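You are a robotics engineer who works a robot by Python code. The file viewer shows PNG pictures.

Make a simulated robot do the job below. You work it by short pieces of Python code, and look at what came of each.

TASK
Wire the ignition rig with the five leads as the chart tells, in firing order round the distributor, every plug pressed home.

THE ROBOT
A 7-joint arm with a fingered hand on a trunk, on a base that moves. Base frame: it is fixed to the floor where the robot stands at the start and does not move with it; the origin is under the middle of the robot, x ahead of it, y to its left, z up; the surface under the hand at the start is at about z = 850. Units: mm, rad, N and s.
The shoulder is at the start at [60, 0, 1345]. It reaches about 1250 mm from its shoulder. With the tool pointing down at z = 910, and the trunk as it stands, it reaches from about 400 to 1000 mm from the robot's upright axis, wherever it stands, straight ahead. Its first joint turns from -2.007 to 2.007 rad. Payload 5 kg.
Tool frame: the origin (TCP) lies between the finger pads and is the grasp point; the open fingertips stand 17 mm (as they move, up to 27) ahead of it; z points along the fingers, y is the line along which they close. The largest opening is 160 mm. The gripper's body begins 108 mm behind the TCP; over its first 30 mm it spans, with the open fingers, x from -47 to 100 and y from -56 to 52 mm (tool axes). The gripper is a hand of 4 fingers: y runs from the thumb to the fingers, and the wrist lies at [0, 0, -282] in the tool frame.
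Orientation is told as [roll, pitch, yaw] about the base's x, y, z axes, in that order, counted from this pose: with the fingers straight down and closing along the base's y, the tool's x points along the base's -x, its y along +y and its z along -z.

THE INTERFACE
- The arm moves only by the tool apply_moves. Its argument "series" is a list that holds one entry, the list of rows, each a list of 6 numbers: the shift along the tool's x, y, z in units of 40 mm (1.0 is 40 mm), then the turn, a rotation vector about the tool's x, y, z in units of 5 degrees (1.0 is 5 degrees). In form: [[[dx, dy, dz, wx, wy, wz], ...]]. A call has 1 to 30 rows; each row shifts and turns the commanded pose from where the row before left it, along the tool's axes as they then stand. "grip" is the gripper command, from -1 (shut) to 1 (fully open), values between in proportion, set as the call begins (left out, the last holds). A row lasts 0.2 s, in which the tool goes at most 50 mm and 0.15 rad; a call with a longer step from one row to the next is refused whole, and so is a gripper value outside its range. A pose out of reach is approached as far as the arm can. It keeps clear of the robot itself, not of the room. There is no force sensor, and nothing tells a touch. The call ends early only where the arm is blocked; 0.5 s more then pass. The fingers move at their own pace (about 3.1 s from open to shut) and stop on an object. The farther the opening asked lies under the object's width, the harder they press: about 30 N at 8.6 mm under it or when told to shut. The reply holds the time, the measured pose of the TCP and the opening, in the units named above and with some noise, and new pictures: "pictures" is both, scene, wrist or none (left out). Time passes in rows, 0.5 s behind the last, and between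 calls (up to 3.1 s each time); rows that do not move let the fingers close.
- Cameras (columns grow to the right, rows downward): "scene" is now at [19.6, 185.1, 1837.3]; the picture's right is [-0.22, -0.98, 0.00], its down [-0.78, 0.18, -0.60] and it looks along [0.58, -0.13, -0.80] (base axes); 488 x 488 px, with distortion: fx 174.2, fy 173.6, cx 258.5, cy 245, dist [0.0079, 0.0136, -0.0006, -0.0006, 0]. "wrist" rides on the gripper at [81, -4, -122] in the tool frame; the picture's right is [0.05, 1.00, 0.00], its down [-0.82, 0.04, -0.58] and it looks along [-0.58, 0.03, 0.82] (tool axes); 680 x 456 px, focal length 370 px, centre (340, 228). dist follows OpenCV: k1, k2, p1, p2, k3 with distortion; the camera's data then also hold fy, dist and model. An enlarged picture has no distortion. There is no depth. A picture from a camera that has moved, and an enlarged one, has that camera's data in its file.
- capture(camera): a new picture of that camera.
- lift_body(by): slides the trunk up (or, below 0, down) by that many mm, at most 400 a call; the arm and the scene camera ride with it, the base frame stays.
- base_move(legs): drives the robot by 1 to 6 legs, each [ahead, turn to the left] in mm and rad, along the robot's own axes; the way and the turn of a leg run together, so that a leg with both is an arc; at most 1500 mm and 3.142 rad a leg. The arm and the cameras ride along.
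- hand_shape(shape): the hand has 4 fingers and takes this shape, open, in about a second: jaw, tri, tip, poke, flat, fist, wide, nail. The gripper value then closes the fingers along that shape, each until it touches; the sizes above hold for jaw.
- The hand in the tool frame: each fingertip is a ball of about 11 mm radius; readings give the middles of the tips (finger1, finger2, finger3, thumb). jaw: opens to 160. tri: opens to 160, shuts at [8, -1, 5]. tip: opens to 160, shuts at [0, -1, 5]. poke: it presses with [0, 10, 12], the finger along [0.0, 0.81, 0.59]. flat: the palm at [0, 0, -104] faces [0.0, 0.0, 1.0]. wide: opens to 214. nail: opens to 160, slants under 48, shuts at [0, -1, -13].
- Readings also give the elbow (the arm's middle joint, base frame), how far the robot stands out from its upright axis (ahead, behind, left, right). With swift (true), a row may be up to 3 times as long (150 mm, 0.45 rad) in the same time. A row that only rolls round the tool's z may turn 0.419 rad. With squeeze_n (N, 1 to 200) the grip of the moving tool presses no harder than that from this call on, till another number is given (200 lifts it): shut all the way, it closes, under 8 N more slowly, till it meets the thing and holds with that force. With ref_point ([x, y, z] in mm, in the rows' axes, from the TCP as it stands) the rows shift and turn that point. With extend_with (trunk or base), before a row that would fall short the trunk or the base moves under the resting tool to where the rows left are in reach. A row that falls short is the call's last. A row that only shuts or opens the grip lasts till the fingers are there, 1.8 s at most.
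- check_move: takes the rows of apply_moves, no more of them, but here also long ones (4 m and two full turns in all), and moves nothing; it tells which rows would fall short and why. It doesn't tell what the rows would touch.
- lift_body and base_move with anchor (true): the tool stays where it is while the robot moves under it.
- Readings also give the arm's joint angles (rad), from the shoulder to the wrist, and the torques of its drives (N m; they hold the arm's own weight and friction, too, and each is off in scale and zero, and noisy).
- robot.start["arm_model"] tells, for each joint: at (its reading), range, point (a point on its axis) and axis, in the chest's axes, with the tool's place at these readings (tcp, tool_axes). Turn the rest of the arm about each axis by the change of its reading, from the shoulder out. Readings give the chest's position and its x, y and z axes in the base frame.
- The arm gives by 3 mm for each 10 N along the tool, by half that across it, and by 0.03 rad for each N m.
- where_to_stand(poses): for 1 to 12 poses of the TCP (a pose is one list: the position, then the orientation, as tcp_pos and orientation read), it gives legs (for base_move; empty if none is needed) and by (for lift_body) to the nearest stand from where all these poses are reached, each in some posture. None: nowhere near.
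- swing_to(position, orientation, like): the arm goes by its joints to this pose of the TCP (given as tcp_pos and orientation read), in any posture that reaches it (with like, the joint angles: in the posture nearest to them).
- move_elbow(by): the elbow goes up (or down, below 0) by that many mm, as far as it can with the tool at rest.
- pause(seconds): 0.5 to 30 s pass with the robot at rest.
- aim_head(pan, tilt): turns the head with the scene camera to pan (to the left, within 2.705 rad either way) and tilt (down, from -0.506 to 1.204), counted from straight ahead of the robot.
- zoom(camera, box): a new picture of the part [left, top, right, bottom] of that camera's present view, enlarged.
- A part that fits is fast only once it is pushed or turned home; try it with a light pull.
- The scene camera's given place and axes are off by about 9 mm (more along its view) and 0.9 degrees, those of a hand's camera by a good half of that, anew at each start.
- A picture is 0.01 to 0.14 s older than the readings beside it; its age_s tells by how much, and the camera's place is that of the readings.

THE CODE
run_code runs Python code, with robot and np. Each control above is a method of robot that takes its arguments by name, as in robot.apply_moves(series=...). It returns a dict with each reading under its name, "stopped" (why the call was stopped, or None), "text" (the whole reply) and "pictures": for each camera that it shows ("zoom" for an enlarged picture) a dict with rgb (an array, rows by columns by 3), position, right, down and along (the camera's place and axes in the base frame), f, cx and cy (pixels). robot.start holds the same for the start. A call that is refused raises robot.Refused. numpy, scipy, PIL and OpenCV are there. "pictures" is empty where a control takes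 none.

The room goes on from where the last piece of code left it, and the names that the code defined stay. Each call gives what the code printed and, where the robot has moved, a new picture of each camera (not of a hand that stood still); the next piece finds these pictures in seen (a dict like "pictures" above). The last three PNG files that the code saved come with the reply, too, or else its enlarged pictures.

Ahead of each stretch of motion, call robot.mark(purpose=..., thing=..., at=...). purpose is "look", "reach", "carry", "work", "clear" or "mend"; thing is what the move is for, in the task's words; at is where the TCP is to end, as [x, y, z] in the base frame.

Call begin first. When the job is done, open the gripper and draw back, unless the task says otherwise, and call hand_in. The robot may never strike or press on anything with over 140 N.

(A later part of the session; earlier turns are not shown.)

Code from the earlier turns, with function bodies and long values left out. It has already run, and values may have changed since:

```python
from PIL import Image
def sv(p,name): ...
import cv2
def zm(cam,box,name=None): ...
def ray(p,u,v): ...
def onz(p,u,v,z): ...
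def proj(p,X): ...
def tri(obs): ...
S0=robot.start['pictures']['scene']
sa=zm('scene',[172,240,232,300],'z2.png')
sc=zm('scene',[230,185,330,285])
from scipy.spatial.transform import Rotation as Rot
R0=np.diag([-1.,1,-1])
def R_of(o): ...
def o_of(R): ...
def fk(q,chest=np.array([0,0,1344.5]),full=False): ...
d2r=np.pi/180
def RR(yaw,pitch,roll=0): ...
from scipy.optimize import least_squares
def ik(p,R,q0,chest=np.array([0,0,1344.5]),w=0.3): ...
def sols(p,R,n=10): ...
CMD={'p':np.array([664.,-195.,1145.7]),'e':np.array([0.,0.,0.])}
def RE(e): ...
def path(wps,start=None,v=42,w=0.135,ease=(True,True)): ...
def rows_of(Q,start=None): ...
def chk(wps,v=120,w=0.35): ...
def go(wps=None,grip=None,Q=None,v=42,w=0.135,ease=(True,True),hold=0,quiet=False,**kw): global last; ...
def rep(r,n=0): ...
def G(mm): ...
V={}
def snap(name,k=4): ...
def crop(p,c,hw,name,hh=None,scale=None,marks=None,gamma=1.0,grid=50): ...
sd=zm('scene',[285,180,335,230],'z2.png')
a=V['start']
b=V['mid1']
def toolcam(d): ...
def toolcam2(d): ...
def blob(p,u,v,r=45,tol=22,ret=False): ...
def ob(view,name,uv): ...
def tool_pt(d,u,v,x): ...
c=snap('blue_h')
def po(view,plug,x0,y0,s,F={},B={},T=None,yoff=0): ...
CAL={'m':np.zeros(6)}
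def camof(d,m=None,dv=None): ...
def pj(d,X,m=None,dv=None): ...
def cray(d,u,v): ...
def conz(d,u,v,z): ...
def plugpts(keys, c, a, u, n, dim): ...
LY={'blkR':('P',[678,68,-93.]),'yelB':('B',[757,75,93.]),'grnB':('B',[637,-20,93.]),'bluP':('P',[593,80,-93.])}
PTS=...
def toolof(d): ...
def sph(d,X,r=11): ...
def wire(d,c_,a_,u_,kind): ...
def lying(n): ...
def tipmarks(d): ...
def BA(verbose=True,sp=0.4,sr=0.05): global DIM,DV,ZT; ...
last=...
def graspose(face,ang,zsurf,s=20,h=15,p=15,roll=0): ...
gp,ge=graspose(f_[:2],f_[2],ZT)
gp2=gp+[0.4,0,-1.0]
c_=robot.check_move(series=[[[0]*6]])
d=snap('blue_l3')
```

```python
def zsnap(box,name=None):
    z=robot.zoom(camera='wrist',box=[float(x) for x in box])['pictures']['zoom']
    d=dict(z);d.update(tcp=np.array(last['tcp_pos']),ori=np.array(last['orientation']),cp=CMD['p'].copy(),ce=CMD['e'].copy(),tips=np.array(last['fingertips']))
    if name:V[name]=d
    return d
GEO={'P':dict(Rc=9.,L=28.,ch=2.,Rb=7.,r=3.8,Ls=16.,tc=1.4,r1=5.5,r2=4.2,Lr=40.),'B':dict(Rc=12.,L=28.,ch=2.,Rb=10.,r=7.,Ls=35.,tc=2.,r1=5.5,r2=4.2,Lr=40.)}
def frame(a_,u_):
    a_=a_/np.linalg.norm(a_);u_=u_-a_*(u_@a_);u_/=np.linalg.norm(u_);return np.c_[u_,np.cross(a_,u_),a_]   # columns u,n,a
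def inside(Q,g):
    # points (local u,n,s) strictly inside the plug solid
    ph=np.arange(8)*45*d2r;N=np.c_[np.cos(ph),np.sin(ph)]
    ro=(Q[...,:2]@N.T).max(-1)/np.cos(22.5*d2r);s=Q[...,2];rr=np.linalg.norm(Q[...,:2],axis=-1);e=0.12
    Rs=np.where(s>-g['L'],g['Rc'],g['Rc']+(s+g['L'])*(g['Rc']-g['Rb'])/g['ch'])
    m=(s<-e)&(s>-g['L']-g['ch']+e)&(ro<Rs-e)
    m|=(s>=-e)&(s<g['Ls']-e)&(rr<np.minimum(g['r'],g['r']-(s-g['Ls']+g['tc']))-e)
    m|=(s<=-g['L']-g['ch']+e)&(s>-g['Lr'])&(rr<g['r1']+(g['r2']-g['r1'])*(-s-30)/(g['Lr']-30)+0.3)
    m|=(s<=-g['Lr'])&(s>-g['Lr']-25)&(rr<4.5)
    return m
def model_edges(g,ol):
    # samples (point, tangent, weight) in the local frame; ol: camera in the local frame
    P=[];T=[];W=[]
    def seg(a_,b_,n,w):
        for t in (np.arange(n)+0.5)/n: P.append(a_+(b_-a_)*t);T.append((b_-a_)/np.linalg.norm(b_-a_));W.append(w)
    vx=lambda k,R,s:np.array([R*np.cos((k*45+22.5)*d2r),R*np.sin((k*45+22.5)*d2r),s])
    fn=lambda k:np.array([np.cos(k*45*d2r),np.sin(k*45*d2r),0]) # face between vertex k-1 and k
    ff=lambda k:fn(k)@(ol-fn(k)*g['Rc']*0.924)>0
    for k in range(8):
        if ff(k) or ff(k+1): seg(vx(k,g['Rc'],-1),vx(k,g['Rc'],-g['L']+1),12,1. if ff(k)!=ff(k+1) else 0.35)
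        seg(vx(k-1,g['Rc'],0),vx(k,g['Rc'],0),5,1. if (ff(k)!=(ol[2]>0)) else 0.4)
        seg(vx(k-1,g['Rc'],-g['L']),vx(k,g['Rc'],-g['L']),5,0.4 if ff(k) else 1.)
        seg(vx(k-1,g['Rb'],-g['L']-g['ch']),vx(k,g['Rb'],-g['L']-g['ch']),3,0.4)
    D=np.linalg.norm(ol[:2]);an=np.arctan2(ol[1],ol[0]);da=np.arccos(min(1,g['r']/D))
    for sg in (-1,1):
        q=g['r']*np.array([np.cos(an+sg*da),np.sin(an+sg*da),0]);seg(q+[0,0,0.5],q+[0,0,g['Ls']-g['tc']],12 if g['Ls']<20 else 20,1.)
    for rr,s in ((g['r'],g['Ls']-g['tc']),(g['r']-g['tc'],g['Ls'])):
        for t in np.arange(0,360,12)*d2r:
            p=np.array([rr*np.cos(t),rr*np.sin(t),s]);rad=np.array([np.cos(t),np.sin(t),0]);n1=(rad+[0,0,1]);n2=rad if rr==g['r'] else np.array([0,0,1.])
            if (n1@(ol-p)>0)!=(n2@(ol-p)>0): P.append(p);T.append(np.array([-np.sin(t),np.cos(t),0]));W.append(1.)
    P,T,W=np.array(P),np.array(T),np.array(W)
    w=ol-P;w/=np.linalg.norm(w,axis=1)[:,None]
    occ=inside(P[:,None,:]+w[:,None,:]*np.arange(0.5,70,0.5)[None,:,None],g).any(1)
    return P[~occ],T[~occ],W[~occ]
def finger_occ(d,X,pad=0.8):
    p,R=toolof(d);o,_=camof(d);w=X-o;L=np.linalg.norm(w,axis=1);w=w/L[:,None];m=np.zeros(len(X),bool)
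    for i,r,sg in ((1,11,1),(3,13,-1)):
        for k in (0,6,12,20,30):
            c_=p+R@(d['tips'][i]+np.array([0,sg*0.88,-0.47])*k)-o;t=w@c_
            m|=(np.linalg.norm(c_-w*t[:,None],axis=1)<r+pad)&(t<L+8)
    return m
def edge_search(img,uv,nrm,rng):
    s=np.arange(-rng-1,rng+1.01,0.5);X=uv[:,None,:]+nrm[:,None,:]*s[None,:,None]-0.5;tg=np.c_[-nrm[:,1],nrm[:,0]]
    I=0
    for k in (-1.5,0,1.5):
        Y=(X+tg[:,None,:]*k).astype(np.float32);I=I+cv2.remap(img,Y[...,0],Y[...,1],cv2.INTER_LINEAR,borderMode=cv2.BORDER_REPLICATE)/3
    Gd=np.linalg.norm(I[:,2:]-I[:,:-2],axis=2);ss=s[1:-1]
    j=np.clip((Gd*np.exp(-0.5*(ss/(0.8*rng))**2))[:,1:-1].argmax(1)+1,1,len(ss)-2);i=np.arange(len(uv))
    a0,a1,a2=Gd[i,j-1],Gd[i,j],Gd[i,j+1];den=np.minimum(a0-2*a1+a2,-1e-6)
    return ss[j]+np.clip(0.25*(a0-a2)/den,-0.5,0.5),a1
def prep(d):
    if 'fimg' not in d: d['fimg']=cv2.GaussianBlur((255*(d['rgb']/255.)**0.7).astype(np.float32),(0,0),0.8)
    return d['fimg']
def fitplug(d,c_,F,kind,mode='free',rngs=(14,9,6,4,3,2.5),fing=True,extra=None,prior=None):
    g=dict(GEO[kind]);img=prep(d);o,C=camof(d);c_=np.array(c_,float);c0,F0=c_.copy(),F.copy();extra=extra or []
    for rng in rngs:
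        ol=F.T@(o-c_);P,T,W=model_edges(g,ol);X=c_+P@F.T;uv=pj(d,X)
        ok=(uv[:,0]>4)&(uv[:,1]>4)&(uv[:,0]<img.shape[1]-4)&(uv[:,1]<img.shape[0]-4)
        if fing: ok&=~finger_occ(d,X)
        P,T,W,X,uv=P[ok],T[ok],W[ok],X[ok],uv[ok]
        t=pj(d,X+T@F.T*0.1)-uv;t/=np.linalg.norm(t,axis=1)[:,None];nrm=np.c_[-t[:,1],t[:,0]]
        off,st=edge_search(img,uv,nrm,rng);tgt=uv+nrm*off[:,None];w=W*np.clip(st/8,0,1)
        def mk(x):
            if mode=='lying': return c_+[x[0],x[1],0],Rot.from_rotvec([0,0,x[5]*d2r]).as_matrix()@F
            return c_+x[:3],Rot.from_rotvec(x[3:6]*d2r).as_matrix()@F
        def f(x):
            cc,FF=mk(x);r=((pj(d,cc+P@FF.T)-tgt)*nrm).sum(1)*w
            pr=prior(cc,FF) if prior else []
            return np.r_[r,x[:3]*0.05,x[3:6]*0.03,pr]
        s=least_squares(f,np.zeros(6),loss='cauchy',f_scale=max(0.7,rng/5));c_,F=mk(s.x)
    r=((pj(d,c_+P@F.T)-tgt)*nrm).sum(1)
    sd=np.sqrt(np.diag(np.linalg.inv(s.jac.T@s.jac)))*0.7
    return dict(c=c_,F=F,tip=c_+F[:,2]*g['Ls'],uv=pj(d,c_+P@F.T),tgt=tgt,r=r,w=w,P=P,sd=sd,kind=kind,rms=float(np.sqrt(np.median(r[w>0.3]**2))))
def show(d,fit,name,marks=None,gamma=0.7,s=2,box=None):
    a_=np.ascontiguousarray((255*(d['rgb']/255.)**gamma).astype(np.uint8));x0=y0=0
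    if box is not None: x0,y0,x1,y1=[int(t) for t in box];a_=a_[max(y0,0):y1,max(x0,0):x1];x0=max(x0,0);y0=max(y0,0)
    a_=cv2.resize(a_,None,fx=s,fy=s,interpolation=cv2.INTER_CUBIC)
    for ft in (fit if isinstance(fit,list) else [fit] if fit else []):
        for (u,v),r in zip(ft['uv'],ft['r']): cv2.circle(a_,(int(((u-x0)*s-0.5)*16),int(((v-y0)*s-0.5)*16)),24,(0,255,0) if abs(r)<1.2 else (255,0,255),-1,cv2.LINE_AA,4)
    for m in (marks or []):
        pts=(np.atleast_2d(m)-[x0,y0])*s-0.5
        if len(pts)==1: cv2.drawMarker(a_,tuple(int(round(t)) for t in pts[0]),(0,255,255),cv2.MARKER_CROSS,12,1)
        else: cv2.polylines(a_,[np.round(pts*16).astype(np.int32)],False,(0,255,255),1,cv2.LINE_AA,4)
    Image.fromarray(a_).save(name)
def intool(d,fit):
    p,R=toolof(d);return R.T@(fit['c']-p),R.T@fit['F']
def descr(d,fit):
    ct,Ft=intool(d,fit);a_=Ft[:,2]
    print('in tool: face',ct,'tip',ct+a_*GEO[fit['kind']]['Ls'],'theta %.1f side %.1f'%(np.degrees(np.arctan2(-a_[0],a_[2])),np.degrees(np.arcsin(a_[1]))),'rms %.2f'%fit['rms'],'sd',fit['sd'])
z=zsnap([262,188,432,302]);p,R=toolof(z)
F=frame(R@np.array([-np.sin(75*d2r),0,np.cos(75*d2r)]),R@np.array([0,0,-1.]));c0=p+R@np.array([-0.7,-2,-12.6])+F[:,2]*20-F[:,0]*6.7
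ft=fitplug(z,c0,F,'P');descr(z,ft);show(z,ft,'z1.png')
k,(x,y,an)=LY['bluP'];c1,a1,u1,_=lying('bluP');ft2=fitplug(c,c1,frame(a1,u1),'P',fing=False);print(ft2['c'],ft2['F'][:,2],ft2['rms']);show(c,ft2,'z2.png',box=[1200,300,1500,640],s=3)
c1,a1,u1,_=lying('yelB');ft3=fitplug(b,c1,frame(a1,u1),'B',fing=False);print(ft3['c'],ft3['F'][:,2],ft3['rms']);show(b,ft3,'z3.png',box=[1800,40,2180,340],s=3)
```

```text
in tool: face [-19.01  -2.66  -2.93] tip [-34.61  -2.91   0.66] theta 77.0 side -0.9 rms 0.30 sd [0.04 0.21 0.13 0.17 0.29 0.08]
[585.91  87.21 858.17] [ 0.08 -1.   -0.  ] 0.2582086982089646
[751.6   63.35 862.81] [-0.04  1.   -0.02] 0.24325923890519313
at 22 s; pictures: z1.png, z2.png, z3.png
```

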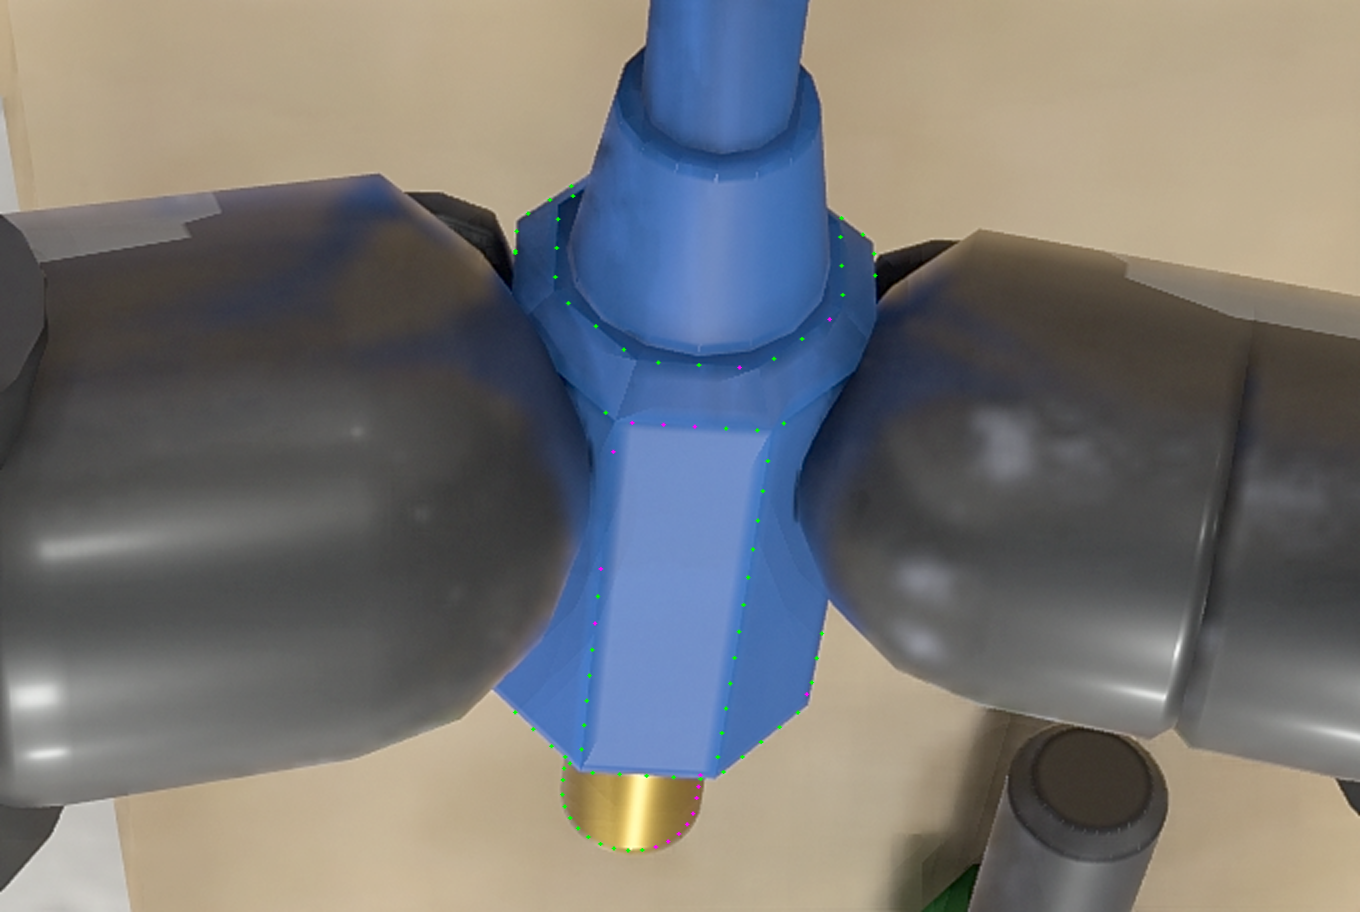

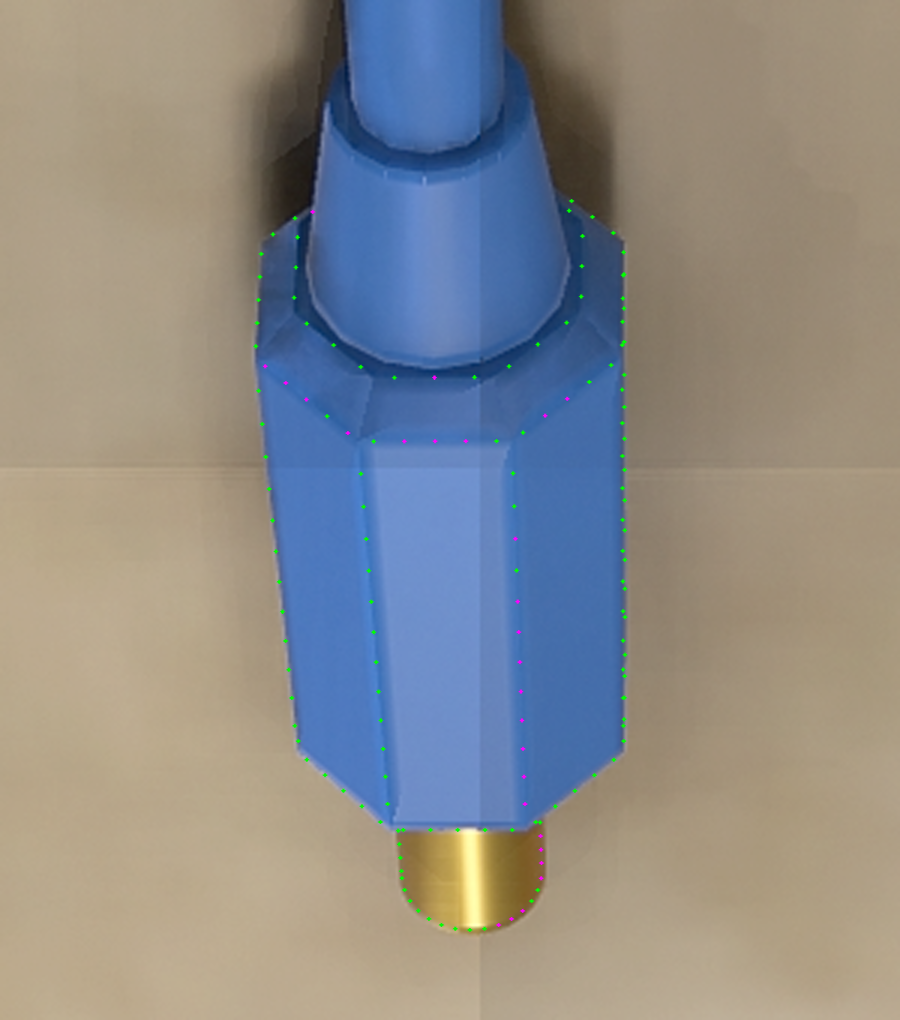

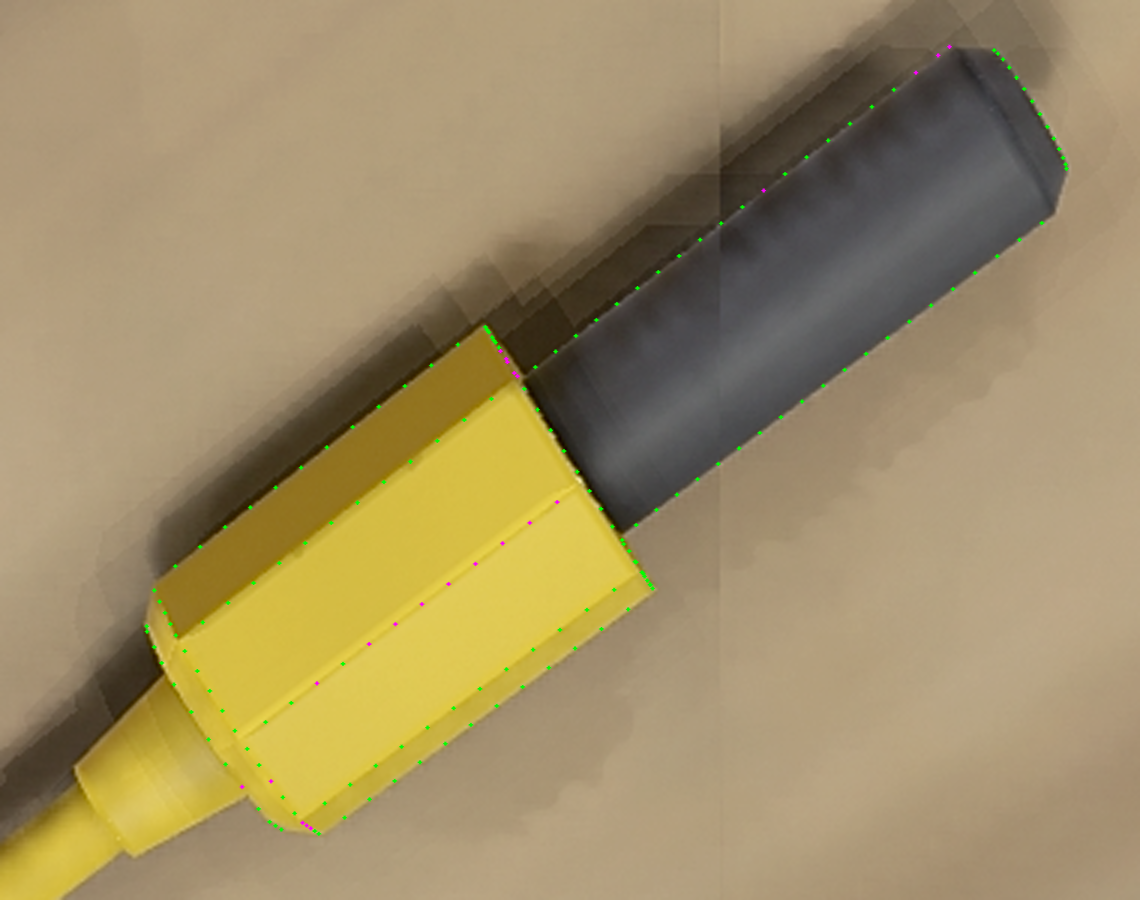

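```python
GEO['P'].update(r=4.0,tc=1.5)
ft=fitplug(z,ft['c'],ft['F'],'P');descr(z,ft)
print('chart bottom right (wrist)',conz(a,2580,616,ZT),'stand',conz(a,2440,960,ZT),conz(a,2570,1090,ZT))
ch=dict(position=S0['position'],right=S0['right'],down=S0['down'],along=S0['along'],f=942.6,cx=558.9,cy=271.0)
br=onz(ch,450,287,ZT);bl=onz(ch,113,364,ZT);print('scene br,bl',br,bl)
ey=(bl-br)/np.linalg.norm(bl-br)
for uv,P0 in (((401,53),br),((23,126),bl)):
    o,dd=ray(ch,*uv);print('top',o+dd*((P0-o)@ey)/(dd@ey))
# cover / block / cap outline from the wrist views
print('cover back edge',conz(a,1700,1320,945),'front flat edge',conz(a,1700,1098,945),'right end',conz(a,1340,1200,945),'left end',conz(b,2690,660,945))
print('plate front',conz(a,1400,858,ZT),conz(a,2400,856,ZT),conz(a,640,862,ZT))
def inspose(ct,Ft,X,psi,fam=2):
    # tool pose that puts the plug's seating face at X with the plug pointing straight down
    a_=Ft[:,2];th=np.degrees(np.arctan2(abs(a_[0]),a_[2]))
    e0=np.array([-180+psi,th,0.]) if fam==2 else np.array([psi,-th,0.])
    s=least_squares(lambda x:(RE([e0[0],x[0],x[1]])@a_)[:2],e0[1:]);e=np.array([e0[0],*s.x])
    return np.array(X)-RE(e)@ct,e
ct,Ft=intool(z,ft)
ip,ie=inspose(ct,Ft,PTS['far']+[0,0,16+22],10);print(ip,ie)
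W1=[((595,190,1120),(-87,-8,0)),((610,200,1320),(-88,5,0)),((720,110,1415),(-90,18,0)),((912,0,1420),(-90,25,0))]
W2=[((912,-5,1365),(-92,28,0)),((925,-110,1300),(-110,42,0)),((945,-210,1190),(-135,58,0)),((960,-275,1085),(-158,72,0)),(ip,ie)]
Q=chk(W1+W2+[(ip-[0,0,40],ie)])
```

```text
in tool: face [-19.05  -2.58  -2.84] tip [-34.63  -2.78   0.77] theta 77.0 side -0.7 rms 0.21 sd [0.03 0.21 0.13 0.16 0.29 0.06]
chart bottom right (wrist) [744.98 174.91 850.57] stand [874.8  194.93 850.57] [932.54 273.64 850.57]
scene br,bl [741.   165.77 850.57] [717.32 582.88 850.57]
top [ 902.85  174.96 1103.55]
top [ 870.    591.55 1107.17]
cover back edge [966.52 -69.97 945.  ] front flat edge [868.19 -88.54 945.  ] right end [ 915.98 -191.71  945.  ] left end [906.13 136.78 945.  ]
plate front [ 850.86 -175.3   850.57] [832.58 160.47 850.57] [ 865.72 -429.89  850.57]
[ 976.02 -295.86 1025.39] [-170.     76.97    0.73]
13 every row is in reach
fingertips at the last pose, as now bent (base frame): [[1003.0, -387.0, 1015.0], [967.0, -312.0, 988.0], [990.0, -390.0, 957.0], [959.0, -279.0, 989.0]]
at 22 s; pictures: scene, wrist
```

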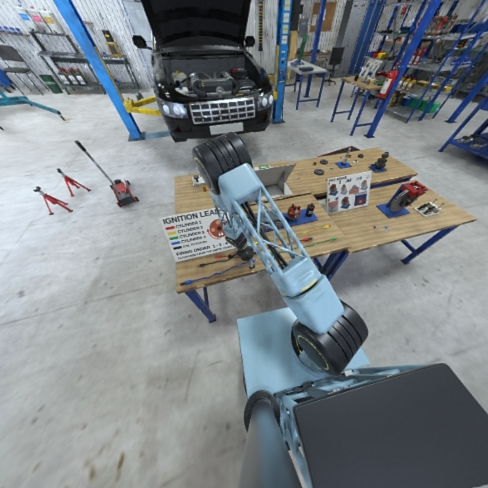

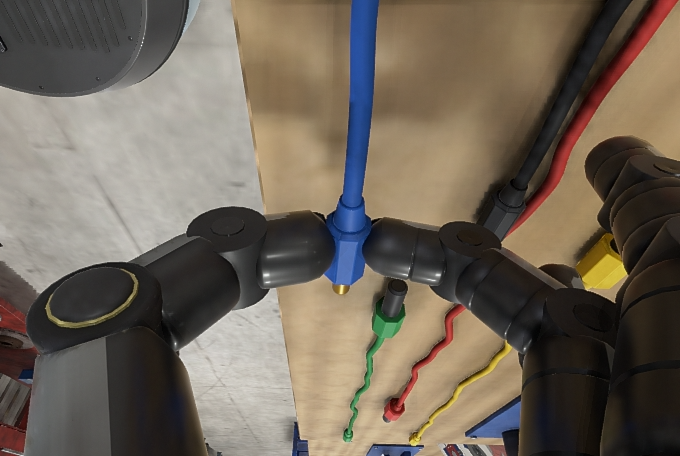

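```python
robot.mark(purpose='carry',thing='blue lead, pin plug to the far distributor tower',at=(ip-[0,0,38]).tolist())
Q1=path(W1[:3]+[((850,35,1420),(-90,23,0))],v=40,ease=(True,False))
st={'p':Q1[-1][:3],'e':Q1[-1][3:]}
Q2=path([W1[3]],start=st,v=22,ease=(False,True))
go(Q=np.vstack([Q1,Q2]))
s1=zm('scene',[215,150,305,240],'z1.png')
z=zsnap([262,188,432,302]);p,R=toolof(z);ft=fitplug(z,p+R@ct,R@Ft,'P');descr(z,ft);show(z,ft,'z2.png')
```

```text
rows 26 t 27.2 tcp [911.8, -1.2, 1420.1] err [-0.2 -1.2  0.1] rot [-0.31 -0.1   0.23] w 7.7 
 q [0.194, 0.834, 0.14, 0.775, 0.326, 1.581, -0.103] tq [-0.37, -53.93, 2.45, -18.9, 0.71, -0.11, -0.32] 
 tips [0.3, 14.3, -12.4] [-0.2, -19.4, -13.9] chest [0.3, -0.7, 1345.9]
in tool: face [-19.55  -2.22  -3.86] tip [-35.44  -2.32  -2.03] theta 83.4 side -0.3 rms 0.36 sd [0.02 0.08 0.24 0.16 0.26 0.17]
at 29 s; pictures: scene, wrist, z1.png, z2.png
```

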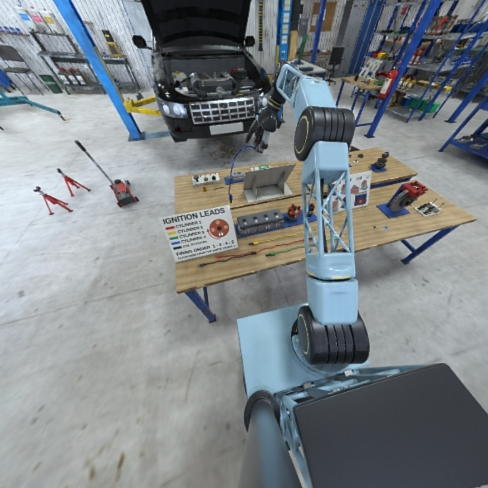

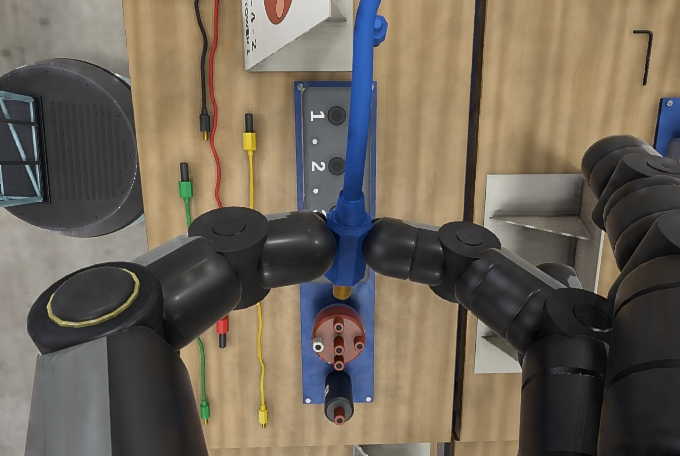

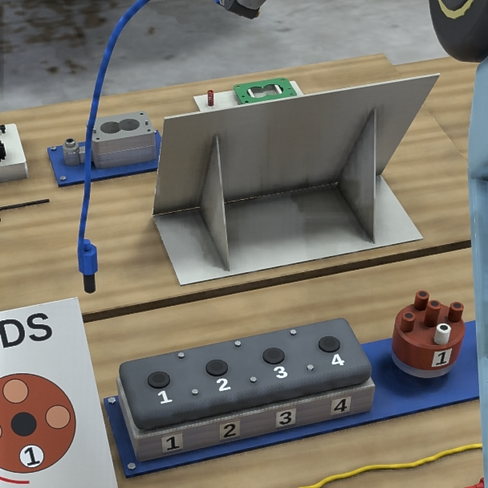

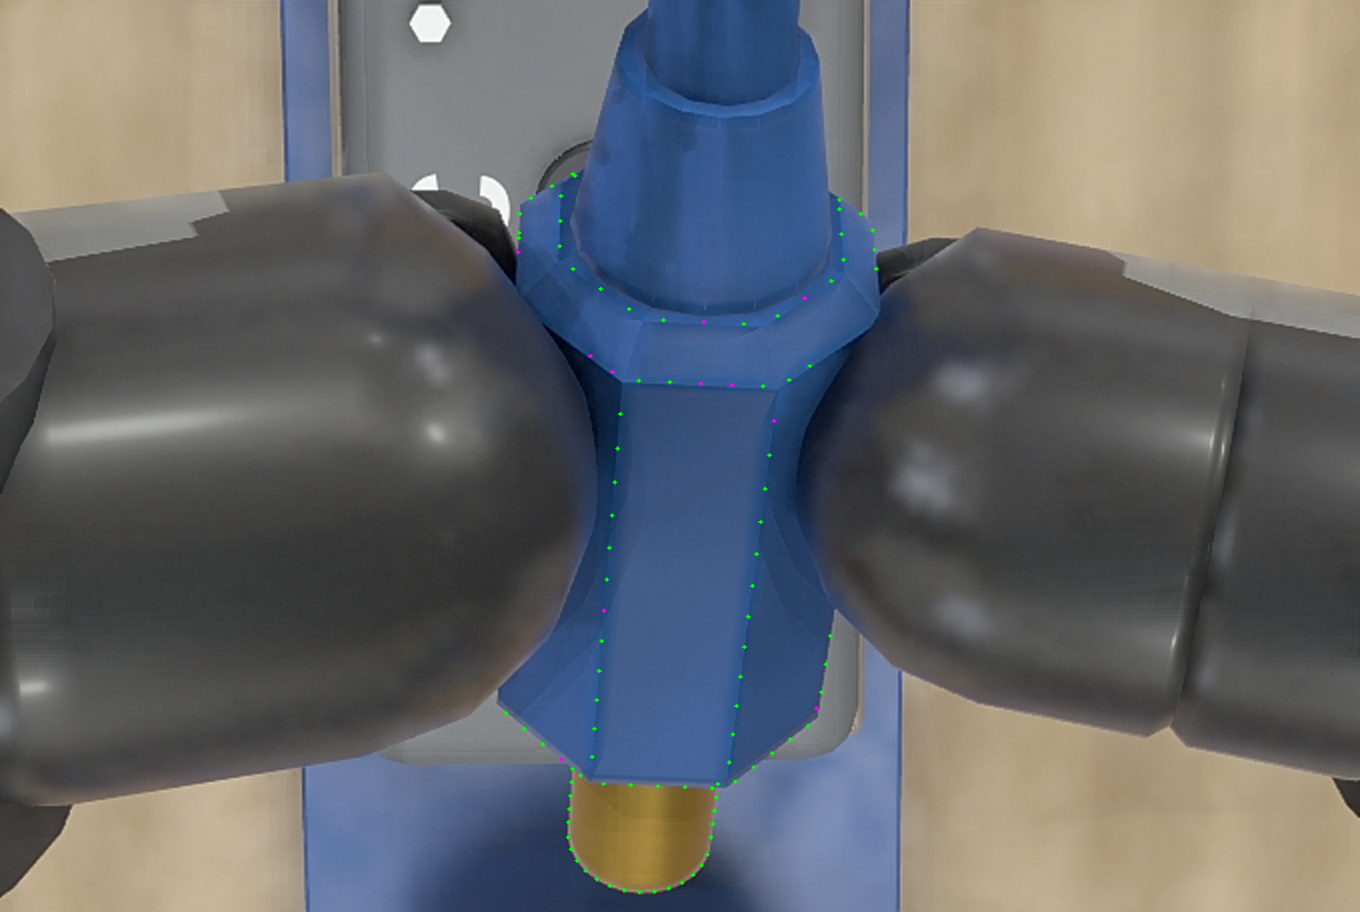

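```python
t1=snap('top1')
s1=zm('scene',[215,110,305,200]);s2=zm('scene',[205,170,265,230])
sa2=zm('scene',[172,240,232,300]);sc2=zm('scene',[230,185,330,285])
def shift(A,B,box):
    x0,y0,x1,y1=box;f=lambda p:cv2.cvtColor(p['rgb'][y0:y1,x0:x1],cv2.COLOR_RGB2GRAY).astype(np.float32)
    return np.round(cv2.phaseCorrelate(f(A),f(B),cv2.createHanningWindow((x1-x0,y1-y0),cv2.CV_32F))[0],2)
print('chart',shift(sa,sa2,(20,10,340,150)),'table corner',shift(sa,sa2,(5,380,125,470)),'engine',shift(sc,sc2,(40,150,230,240)))
Image.fromarray(np.hstack([s1['rgb'],s2['rgb']])).save('z1.png')
Image.fromarray(t1['rgb']).resize((1360,912)).save('z2.png')
crop(t1,(1480,180),200,'z3.png',hh=180,scale=2,grid=25)
```

```text
chart [-0.09 -0.22] table corner [-0.18 -0.02] engine [-0.02 -0.1 ]
at 33 s; pictures: z1.png, z2.png, z3.png
```

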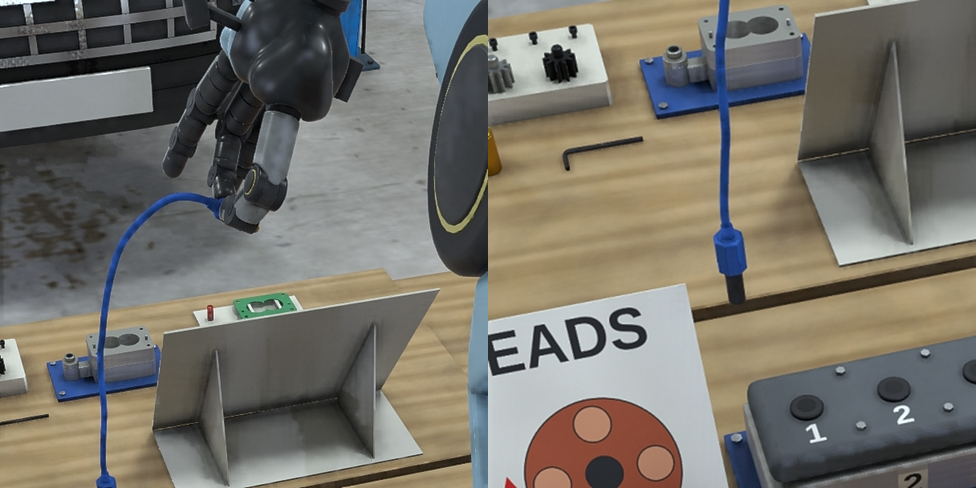

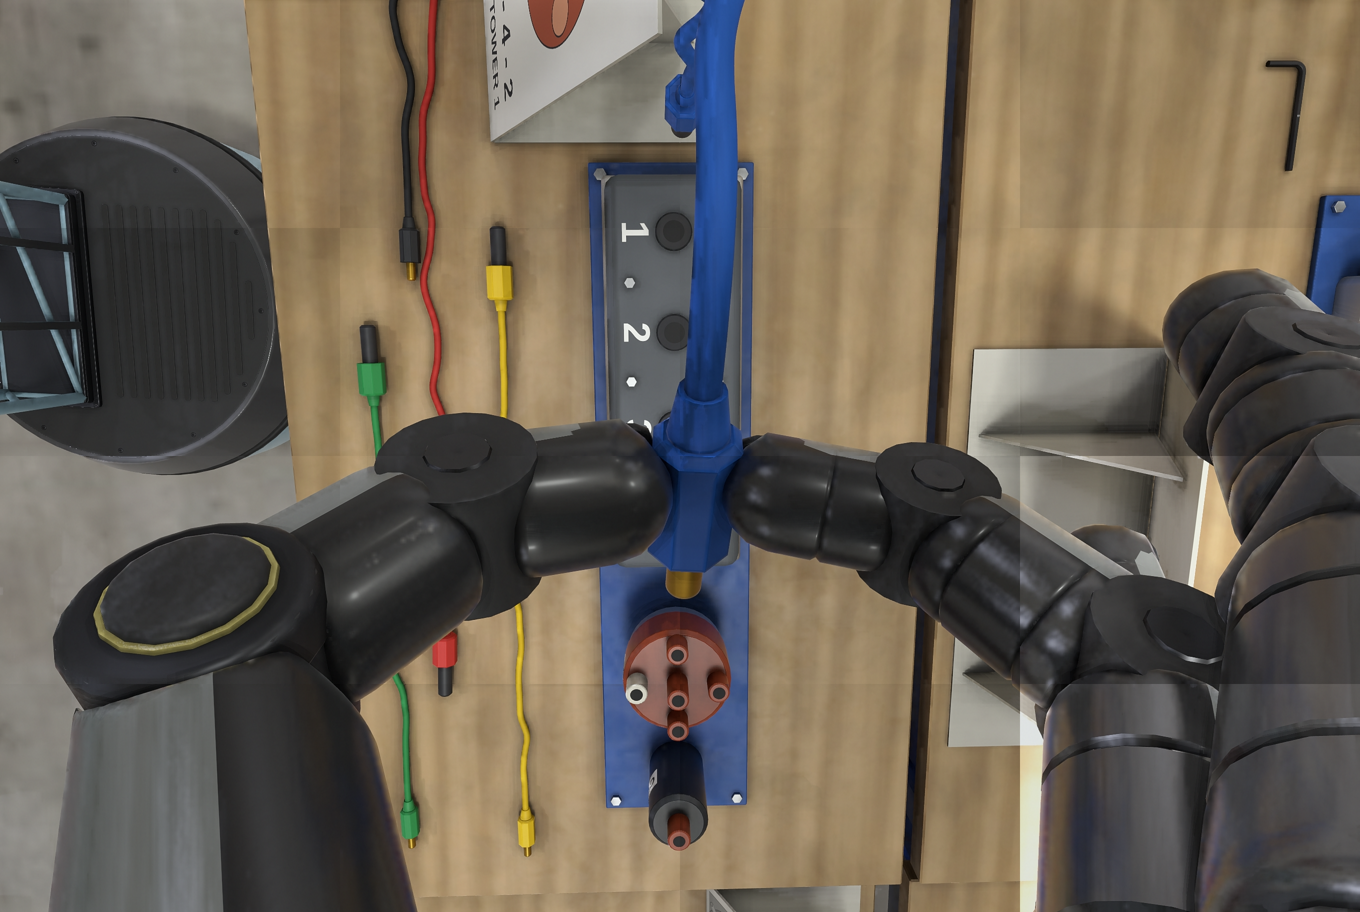

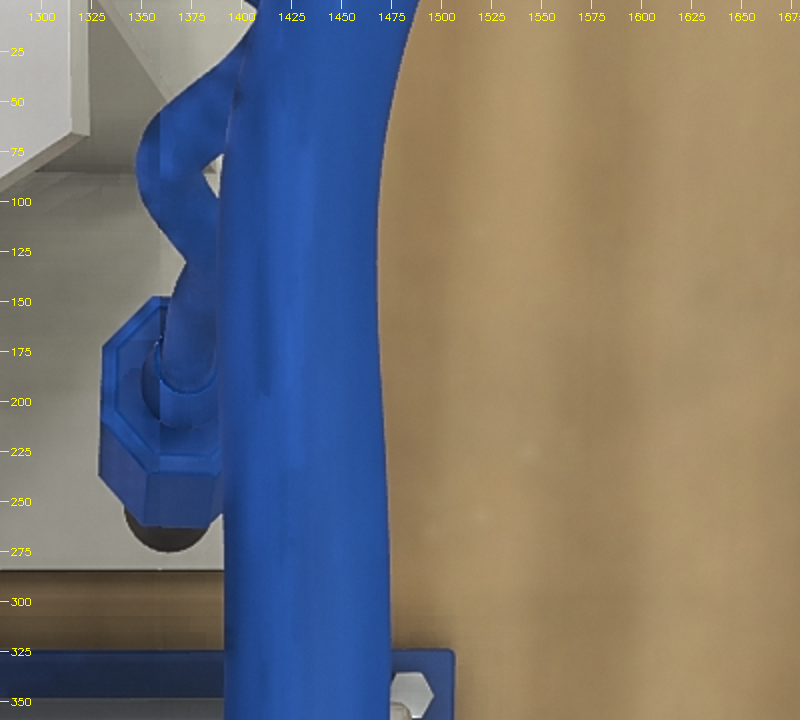

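```python
for n in ['near','right','centre','left','far','coil']:
    u,v=pj(t1,PTS[n]);cc,s_=blob(t1,u,v,r=25,tol=35,ret=True);print(n,np.round([u,v],1),np.round(cc,1),np.round(s_,1));ob('top1',n,cc)
cc=blob(t1,1260,566,r=25,tol=30);ob('top1','b21n',cc);print(cc,pj(t1,PTS['b21n']))
BA()
# scene camera correction from known points
PTS.setdefault('w1',conz(b,2485.6,770.5,PTS['w2'][2]));PTS['w3']=conz(a,1740.3,1230.3,PTS['w2'][2]);PTS['w4']=conz(a,1482.3,1232,PTS['w2'][2]);print(PTS['w1'],PTS['w3'],PTS['w4'])
sE=zm('scene',[215,150,305,240]);sv(sE,'z1.png')
def plugtip(n):
    c_,a_,u_,k=lying(n);return c_+a_*GEO[k]['Ls']
SO=[(sE,PTS['w1'],(159,379)),(sE,PTS['w2'],(217,366.5)),(sE,PTS['w3'],(273.5,355)),(sE,PTS['w4'],(329,343.5)),(sE,PTS['far'],(422,295.5)),(sE,PTS['near'],(443,328)),(sE,PTS['left'],(407,316)),(sE,PTS['right'],(457,307)),(sd,PTS['coil'],(263,226)),(sc,plugtip('yelB'),(91,291)),(sc,plugtip('grnB'),(175,344)),(sc,plugtip('blkR'),(136,326))]
fS=lambda m:np.r_[np.concatenate([pj(p_,X,m)-uv for p_,X,uv in SO]),m[:3]/6,m[3:]/0.6]
s=least_squares(fS,np.zeros(6),loss='soft_l1');CAL['s']=s.x;print('scene',s.x,np.round(s.fun[:-6],1))
def sray(p_,u,v):
    o,C=camof(p_,CAL['s']);x=C@[(u-p_['cx'])/p_['f'],(v-p_['cy'])/p_['f'],1];return o,x/np.linalg.norm(x)
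def sonz(p_,u,v,z,ax=2):
    o,x=sray(p_,u,v);return o+x*(z-o[ax])/x[ax]
def tri2(rs):
    A=np.zeros((3,3));b_=np.zeros(3)
    for o,x in rs: M=np.eye(3)-np.outer(x,x);A+=M;b_+=M@o
    X=np.linalg.solve(A,b_);return X,[round(float(np.linalg.norm(np.cross(X-o,x))),1) for o,x in rs]
print('boot tip',tri2([cray(t1,1365,258),sray(s2,249,298)]))
for uv in [(212,203),(190,197),(165,201),(140,218),(120,248),(108,290),(102,340),(100,400),(104,472)]: print(sonz(s1,*uv,915,ax=0))
print(sonz(s2,240,228,915,0),sonz(s2,249,298,915,0))
```

```text
near [1273.9 1386.8] [1273.1 1390.1] [21.4 22.9]
right [1356.6 1460.8] [1356.7 1463.9] [22.1 24.1]
centre [1356.8 1399.3] [1356.6 1402.4] [22.7 25. ]
left [1355.7 1308. ] [1355.3 1311.2] [22.5 24.6]
far [1439.  1383.6] [1438.5 1386.8] [22.3 23.9]
coil [1359.7 1680.7] [1358.6 1683.2] [20.6 23.8]
(1259.3843784332275, 565.885986328125) [1260.53  561.42]
mount [-5.78 -4.99 -0.64 -0.13  0.16 -0.03] sd [0.29 0.45 0.72 0.04 0.06 0.06] zt 850.12 0.59
 dv blue_g [-0.3  -0.11 -0.18  0.    0.01 -0.02]
 dv blue_h [ 0.41  0.37  0.84 -0.08  0.    0.  ]
 dv blue_n [-0.37 -0.23 -0.61  0.02  0.01 -0.  ]
 dv mid1 [ 0.38 -0.16 -0.27  0.01 -0.   -0.03]
 dv start [-0.18 -0.07  0.29  0.02 -0.    0.04]
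 dv top1 [ 0.08  0.23  0.06  0.03 -0.02 -0.01]
near [ 896.25 -299.38  968.61]
right [ 934.34 -333.32  968.64]
centre [ 932.22 -297.26  980.7 ]
left [ 930.13 -261.19  968.71]
far [ 968.25 -295.14  968.75]
w2 [913.99  13.22 948.82]
b21f [947.68  55.18 948.47]
b21n [875.98  51.   947.99]
coil [ 940.43 -437.68  974.5 ]
blkR [674.45  62.75 -86.61]
yelB [752.5   63.21  93.2 ]
grnB [633.68 -30.68  93.19]
bluP [586.3   86.99 -85.33]
bluP2 [583.66  86.94 -86.99]
bad {}
[909.26  93.61 948.82] [918.22 -67.61 948.82] [ 922.96 -147.47  948.82]
scene [ -3.39   1.53 -16.31   0.14  -0.09   0.49] [-0.6  0.5 -0.5  0.6  0.4  0.2  0.3 -0.1  0.2 -1.3  0.2 -0.2  1.2 -0.2 -0.5 -1.3  0.   0.9 -0.2 -0.7 -1.5  0.3  0.7  0.1]
boot tip (array([ 910.2 ,  139.62, 1082.07]), [1.2, 1.2])
[ 915.      5.81 1435.79]
[ 915.     26.43 1443.32]
[ 915.     50.01 1442.31]
[ 915.     74.49 1429.82]
[ 915.     95.93 1404.63]
[ 915.    111.9  1365.66]
[ 915.    123.96 1314.65]
[ 915.    134.33 1246.55]
[ 915.    141.1  1152.88]
[ 915.    139.67 1148.31] [ 915.    140.47 1078.48]
at 33 s; pictures: z1.png
```

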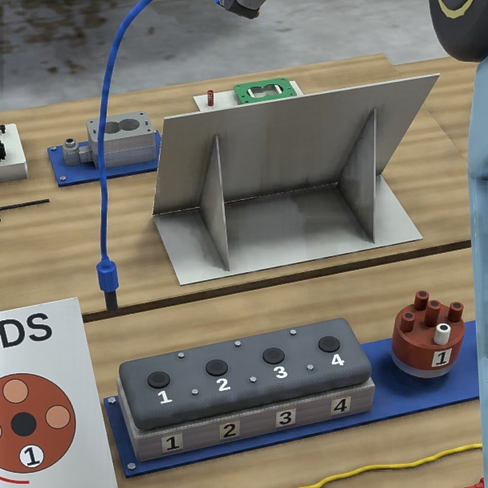

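```python
from scipy.optimize import minimize
import matplotlib
matplotlib.use('Agg')
import matplotlib.pyplot as plt
def rod2d(L,ph0,z0,kind,EI,floor=None,dfix=None,th0=None,n=24,wl=0.045,Wp=None):
    Wp=Wp or (22 if kind=='B' else 12);h=L/n;R=11.1 if kind=='B' else 8.3;Ls=GEO[kind]['Ls'];r=GEO[kind]['r']
    def geo(th):
        P=np.r_[[[0,z0]],np.c_[h*np.cumsum(np.cos(th[:n])),z0+h*np.cumsum(np.sin(th[:n]))]];t=np.array([np.cos(th[n]),np.sin(th[n])]);nn=np.array([t[1],-t[0]])
        K=np.array([P[-1]+t*12+nn*R,P[-1]+t*40+nn*R,P[-1]+t*(39+Ls)+nn*r,P[-1]+t*(39+Ls)-nn*r]);return P,t,K
    def E(th):
        P,t,K=geo(th);d_=np.diff(np.r_[ph0,th]);wts=np.ones(n+1);wts[0]=wts[-1]=2
        e=0.5*EI*(wts*d_**2).sum()/h+wl*h*((P[1:,1]+P[:-1,1])/2-z0).sum()+Wp*(P[-1,1]+t[1]*(33 if kind=='B' else 28)-z0)
        if floor is not None: e+=20*(np.minimum(K[:,1]-floor,0)**2).sum()+5*(np.minimum(P[:,1]-3.5-floor,0)**2).sum()
        if dfix is not None: e+=1.0*(P[-1,0]+t[0]*(40+Ls)-dfix)**2
        return e
    th=th0 if th0 is not None else np.r_[np.linspace(ph0,-1.0,n//2),np.linspace(-1.0,-0.3,n-n//2+1)]
    s=minimize(E,th,method='BFGS',options={'maxiter':600});P,t,K=geo(s.x)
    H=0 if dfix is None else -2*(P[-1,0]+t[0]*(40+Ls)-dfix)
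    N=0 if floor is None else -40*np.minimum(K[:,1]-floor,0).sum()
    return dict(P=P,t=t,th=s.x,tip=P[-1]+t*(40+Ls),H=H,N=N,ang=np.degrees(s.x[-1]),hexc=P[-1]+t*26)
for EI in (100e3,140e3,180e3):
    o=rod2d(350,np.radians(31),1441,'B',EI);print(EI,o['tip']+[15,0],o['P'][:,1].max())
fig,ax=plt.subplots(2,1,figsize=(9,9));EI=140e3
for dfx in (None,260,300,330,360,380):
    o=rod2d(350,np.pi/2,1009,'B',EI,floor=945,dfix=dfx);print('blue',dfx,o['tip'],o['hexc'],'ang %.0f H %.1f N %.1f top %.0f'%(o['ang'],o['H'],o['N'],o['P'][:,1].max()));ax[0].plot(*np.r_[o['P'],[o['tip']]].T)
for z0,fl in ((1014,850),(1021,945)):
  for dfx in (None,180,220,250,280):
    o=rod2d(290,np.pi/2,z0,'P',EI,floor=fl,dfix=dfx);print('black',fl,dfx,o['tip'],o['hexc'],'ang %.0f H %.1f N %.1f top %.0f'%(o['ang'],o['H'],o['N'],o['P'][:,1].max()));ax[1].plot(*np.r_[o['P'],[o['tip']]].T)
for x in ax:x.set_aspect('equal');x.grid()
plt.savefig('z1.png',dpi=80)
```

```text
Traceback (most recent call last):
  File "code32", line 2, in <module>
    import matplotlib
ModuleNotFoundError: No module named 'matplotlib'
at 33 s; pictures: none, as the robot has not moved
```

```python
from scipy.optimize import minimize
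def rod2d(L,ph0,z0,kind,EI,floor=None,dfix=None,th0=None,n=20,wl=0.045,Wp=None):
    Wp=Wp or (22 if kind=='B' else 12);h=L/n;R=11.1 if kind=='B' else 8.3;Ls=GEO[kind]['Ls'];r=GEO[kind]['r']
    def geo(th):
        P=np.r_[[[0,z0]],np.c_[h*np.cumsum(np.cos(th[:n])),z0+h*np.cumsum(np.sin(th[:n]))]];t=np.array([np.cos(th[n]),np.sin(th[n])]);nn=np.array([t[1],-t[0]])
        K=np.array([P[-1]+t*12+nn*R,P[-1]+t*40+nn*R,P[-1]+t*(39+Ls)+nn*r,P[-1]+t*(39+Ls)-nn*r]);return P,t,K
    def E(th):
        P,t,K=geo(th);d_=np.diff(np.r_[ph0,th]);wts=np.ones(n+1);wts[0]=wts[-1]=2
        e=0.5*EI*(wts*d_**2).sum()/h+wl*h*((P[1:,1]+P[:-1,1])/2-z0).sum()+Wp*(P[-1,1]+t[1]*(33 if kind=='B' else 28)-z0)
        if floor is not None: e+=20*(np.minimum(K[:,1]-floor,0)**2).sum()+5*(np.minimum(P[:,1]-3.5-floor,0)**2).sum()
        if dfix is not None: e+=1.0*(P[-1,0]+t[0]*(40+Ls)-dfix)**2
        return e
    th=th0 if th0 is not None else np.r_[np.linspace(ph0,-1.0,n//2),np.linspace(-1.0,-0.3,n-n//2+1)]
    s=minimize(E,th,method='BFGS',options={'maxiter':400});P,t,K=geo(s.x)
    H=0 if dfix is None else -2*(P[-1,0]+t[0]*(40+Ls)-dfix)
    N=0 if floor is None else -40*np.minimum(K[:,1]-floor,0).sum()
    return dict(P=P,t=t,th=s.x,tip=P[-1]+t*(40+Ls),H=H,N=N,ang=np.degrees(s.x[-1]),hexc=P[-1]+t*26)
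for EI in (100e3,140e3,180e3):
    o=rod2d(350,np.radians(31),1441,'B',EI);print(EI,o['tip']+[15,0],o['P'][:,1].max())
im=np.full((640,1000,3),255,np.uint8);EI=140e3
def dr(o,ox,col): cv2.polylines(im,[np.array([[ox+x,(1150-z)*2-0] for x,z in np.r_[o['P'],[o['tip']]]*[2,1]],np.int32)],False,col,1,cv2.LINE_AA)
for dfx in (None,260,300,330,360,380):
    o=rod2d(350,np.pi/2,1009,'B',EI,floor=945,dfix=dfx);print('blue',dfx,o['tip'],o['hexc'],'ang %.0f H %.1f N %.1f top %.0f'%(o['ang'],o['H'],o['N'],o['P'][:,1].max()));dr(o,20,(0,0,255))
for z0,fl in ((1014,850),(1021,945)):
  for dfx in (None,180,220,250,280):
    o=rod2d(290,np.pi/2,z0,'P',EI,floor=fl,dfix=dfx);print('black',fl,dfx,o['tip'],o['hexc'],'ang %.0f H %.1f N %.1f top %.0f'%(o['ang'],o['H'],o['N'],o['P'][:,1].max()));dr(o,20,(0,0,0) if fl==850 else (255,0,0))
Image.fromarray(im).save('z1.png')
```

```text
100000.0 [ 110.8  1069.32] 1445.3551396263906
140000.0 [ 130.37 1080.  ] 1446.1282088318296
180000.0 [ 147.95 1089.44] 1446.6215533654058
blue None [365.62 950.98] [318.57 964.65] ang -16 H 0.0 N 18.7 top 1071
blue 260 [264.93 946.39] [244.2  990.78] ang -65 H -9.9 N 26.8 top 1122
blue 300 [304.97 948.34] [272.05 984.64] ang -48 H -9.9 N 24.8 top 1108
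blue 330 [334.43 949.74] [293.38 976.51] ang -33 H -8.9 N 22.9 top 1093
blue 360 [361.32 950.85] [314.76 966.11] ang -18 H -2.6 N 19.6 top 1074
blue 380 [375.25 951.2 ] [327.52 962.29] ang -13 H 9.5 N 15.8 top 1062
black 850 None [195.46 850.27] [186.1  878.77] ang -72 H 0.0 N 1.2 top 1060
black 850 180 [181.1  849.77] [174.84 879.11] ang -78 H -2.2 N 3.6 top 1062
black 850 220 [218.66 862.52] [205.04 889.26] ang -63 H 2.7 N -0.0 top 1059
black 850 250 [247.07 887.26] [228.55 910.86] ang -52 H 5.9 N -0.0 top 1060
black 850 280 [274.65 919.68] [251.45 938.7 ] ang -39 H 10.7 N -0.0 top 1061
black 945 None [265.95 947.  ] [244.41 967.88] ang -44 H 0.0 N 6.9 top 1081
black 945 180 [185.3  944.19] [180.96 973.88] ang -82 H -10.6 N 15.9 top 1107
black 945 220 [224.05 945.51] [211.14 972.59] ang -65 H -8.1 N 12.5 top 1098
black 945 250 [251.98 946.49] [233.19 969.89] ang -51 H -4.0 N 9.2 top 1088
black 945 280 [277.32 947.43] [253.69 965.92] ang -38 H 5.4 N 4.2 top 1075
at 33 s; pictures: z1.png
```

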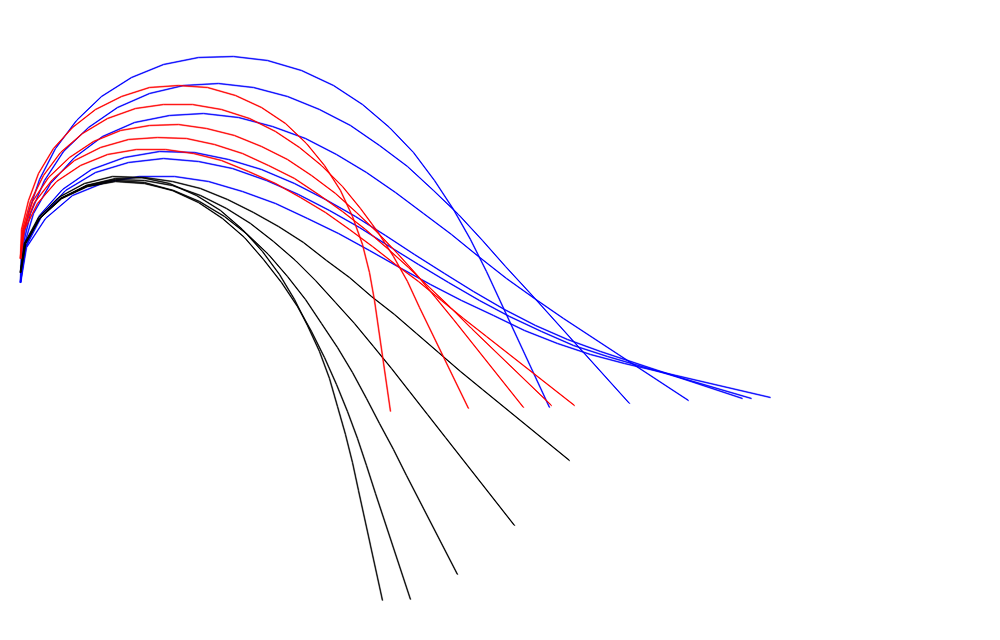

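```python
def e_from(R,ref):
    y,r_,p_=Rot.from_matrix(R@R0.T).as_euler('ZXY',degrees=True)
    cand=[np.array([y,p_,r_]),np.array([y+180,p_+180,180-r_])]
    cand=[c_-360*np.round((c_-ref)/360) for c_ in cand]
    return min(cand,key=lambda c_:np.abs(c_-ref).sum())
def lean(ct,Ft,X,psi,tilt,az,ref,fam=2):
    # plug face at X, cord end leaning by tilt toward azimuth az, hand spun to psi about the plug
    _,e=inspose(ct,Ft,X,psi,fam)
    R=Rot.from_rotvec(tilt*d2r*np.array([-np.sin(az*d2r),np.cos(az*d2r),0])).as_matrix()@RE(e)
    return np.array(X)-R@ct,e_from(R,ref)
z=zsnap([262,188,432,302]);p,R=toolof(z);ft=fitplug(z,ft['c'],ft['F'],'P');descr(z,ft);ct,Ft=intool(z,ft)
for zf,tl in ((1300,52),(1260,48),(1190,38),(1110,24),(1050,10),(1010,0)):
    z0=zf+40*np.cos(tl*d2r);o=rod2d(350,(90-tl)*d2r,z0,'B',135e3,floor=945);print(zf,tl,'tip',o['tip']+[40*np.sin(tl*d2r),0],'ang',round(o['ang']),'N',round(o['N'],1))
far=PTS['far'];ref=CMD['e'].copy();W=[]
for X,psi,tl in (((913,-70,1360),62,56),((915,-108,1280),30,50),((928,-165,1195),12,38),((946,-235,1115),10,24),((960,-280,1050),10,9),(far+[0,0,16+20],10,0)):
    w_=lean(ct,Ft,X,psi,tl,92,ref);ref=w_[1];W.append(w_);print(w_)
Q=chk(W+[(W[-1][0]-[0,0,40],W[-1][1])],v=60,w=0.2)
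```

```text
in tool: face [-19.43  -2.48  -3.29] tip [-35.33  -2.59  -1.48] theta 83.5 side -0.4 rms 0.34 sd [0.02 0.08 0.24 0.16 0.26 0.17]
1300 52 tip [148.56 969.22] ang -89 N -0.0
1260 48 tip [162.36 944.03] ang -88 N 6.3
1190 38 tip [272.45 946.58] ang -65 N 17.8
1110 24 tip [334.61 949.05] ang -42 N 18.5
1050 10 tip [348.61 949.98] ang -32 N 18.5
1010 0 tip [349.47 950.42] ang -26 N 18.5
(array([ 917.14,  -52.14, 1367.64]), array([-105.55,   31.27,   24.73]))
(array([ 920.41,  -92.97, 1291.8 ]), array([-138.14,   54.1 ,   42.91]))
(array([ 933.42, -154.21, 1210.77]), array([-165.32,   75.74,   37.72]))
(array([ 951.52, -228.52, 1132.95]), array([-169.23,   79.95,   24.15]))
(array([ 965.69, -278.38, 1068.96]), array([-169.89,   82.24,    9.31]))
(array([ 974.04, -296.5 , 1023.71]), array([-170. ,   83.5,    0.4]))
13 every row is in reach
fingertips at the last pose, as now bent (base frame): [[999.0, -387.0, 1014.0], [965.0, -311.0, 985.0], [992.0, -389.0, 954.0], [957.0, -280.0, 985.0]]
at 33 s; pictures: scene, wrist, 267_zoom.png
```

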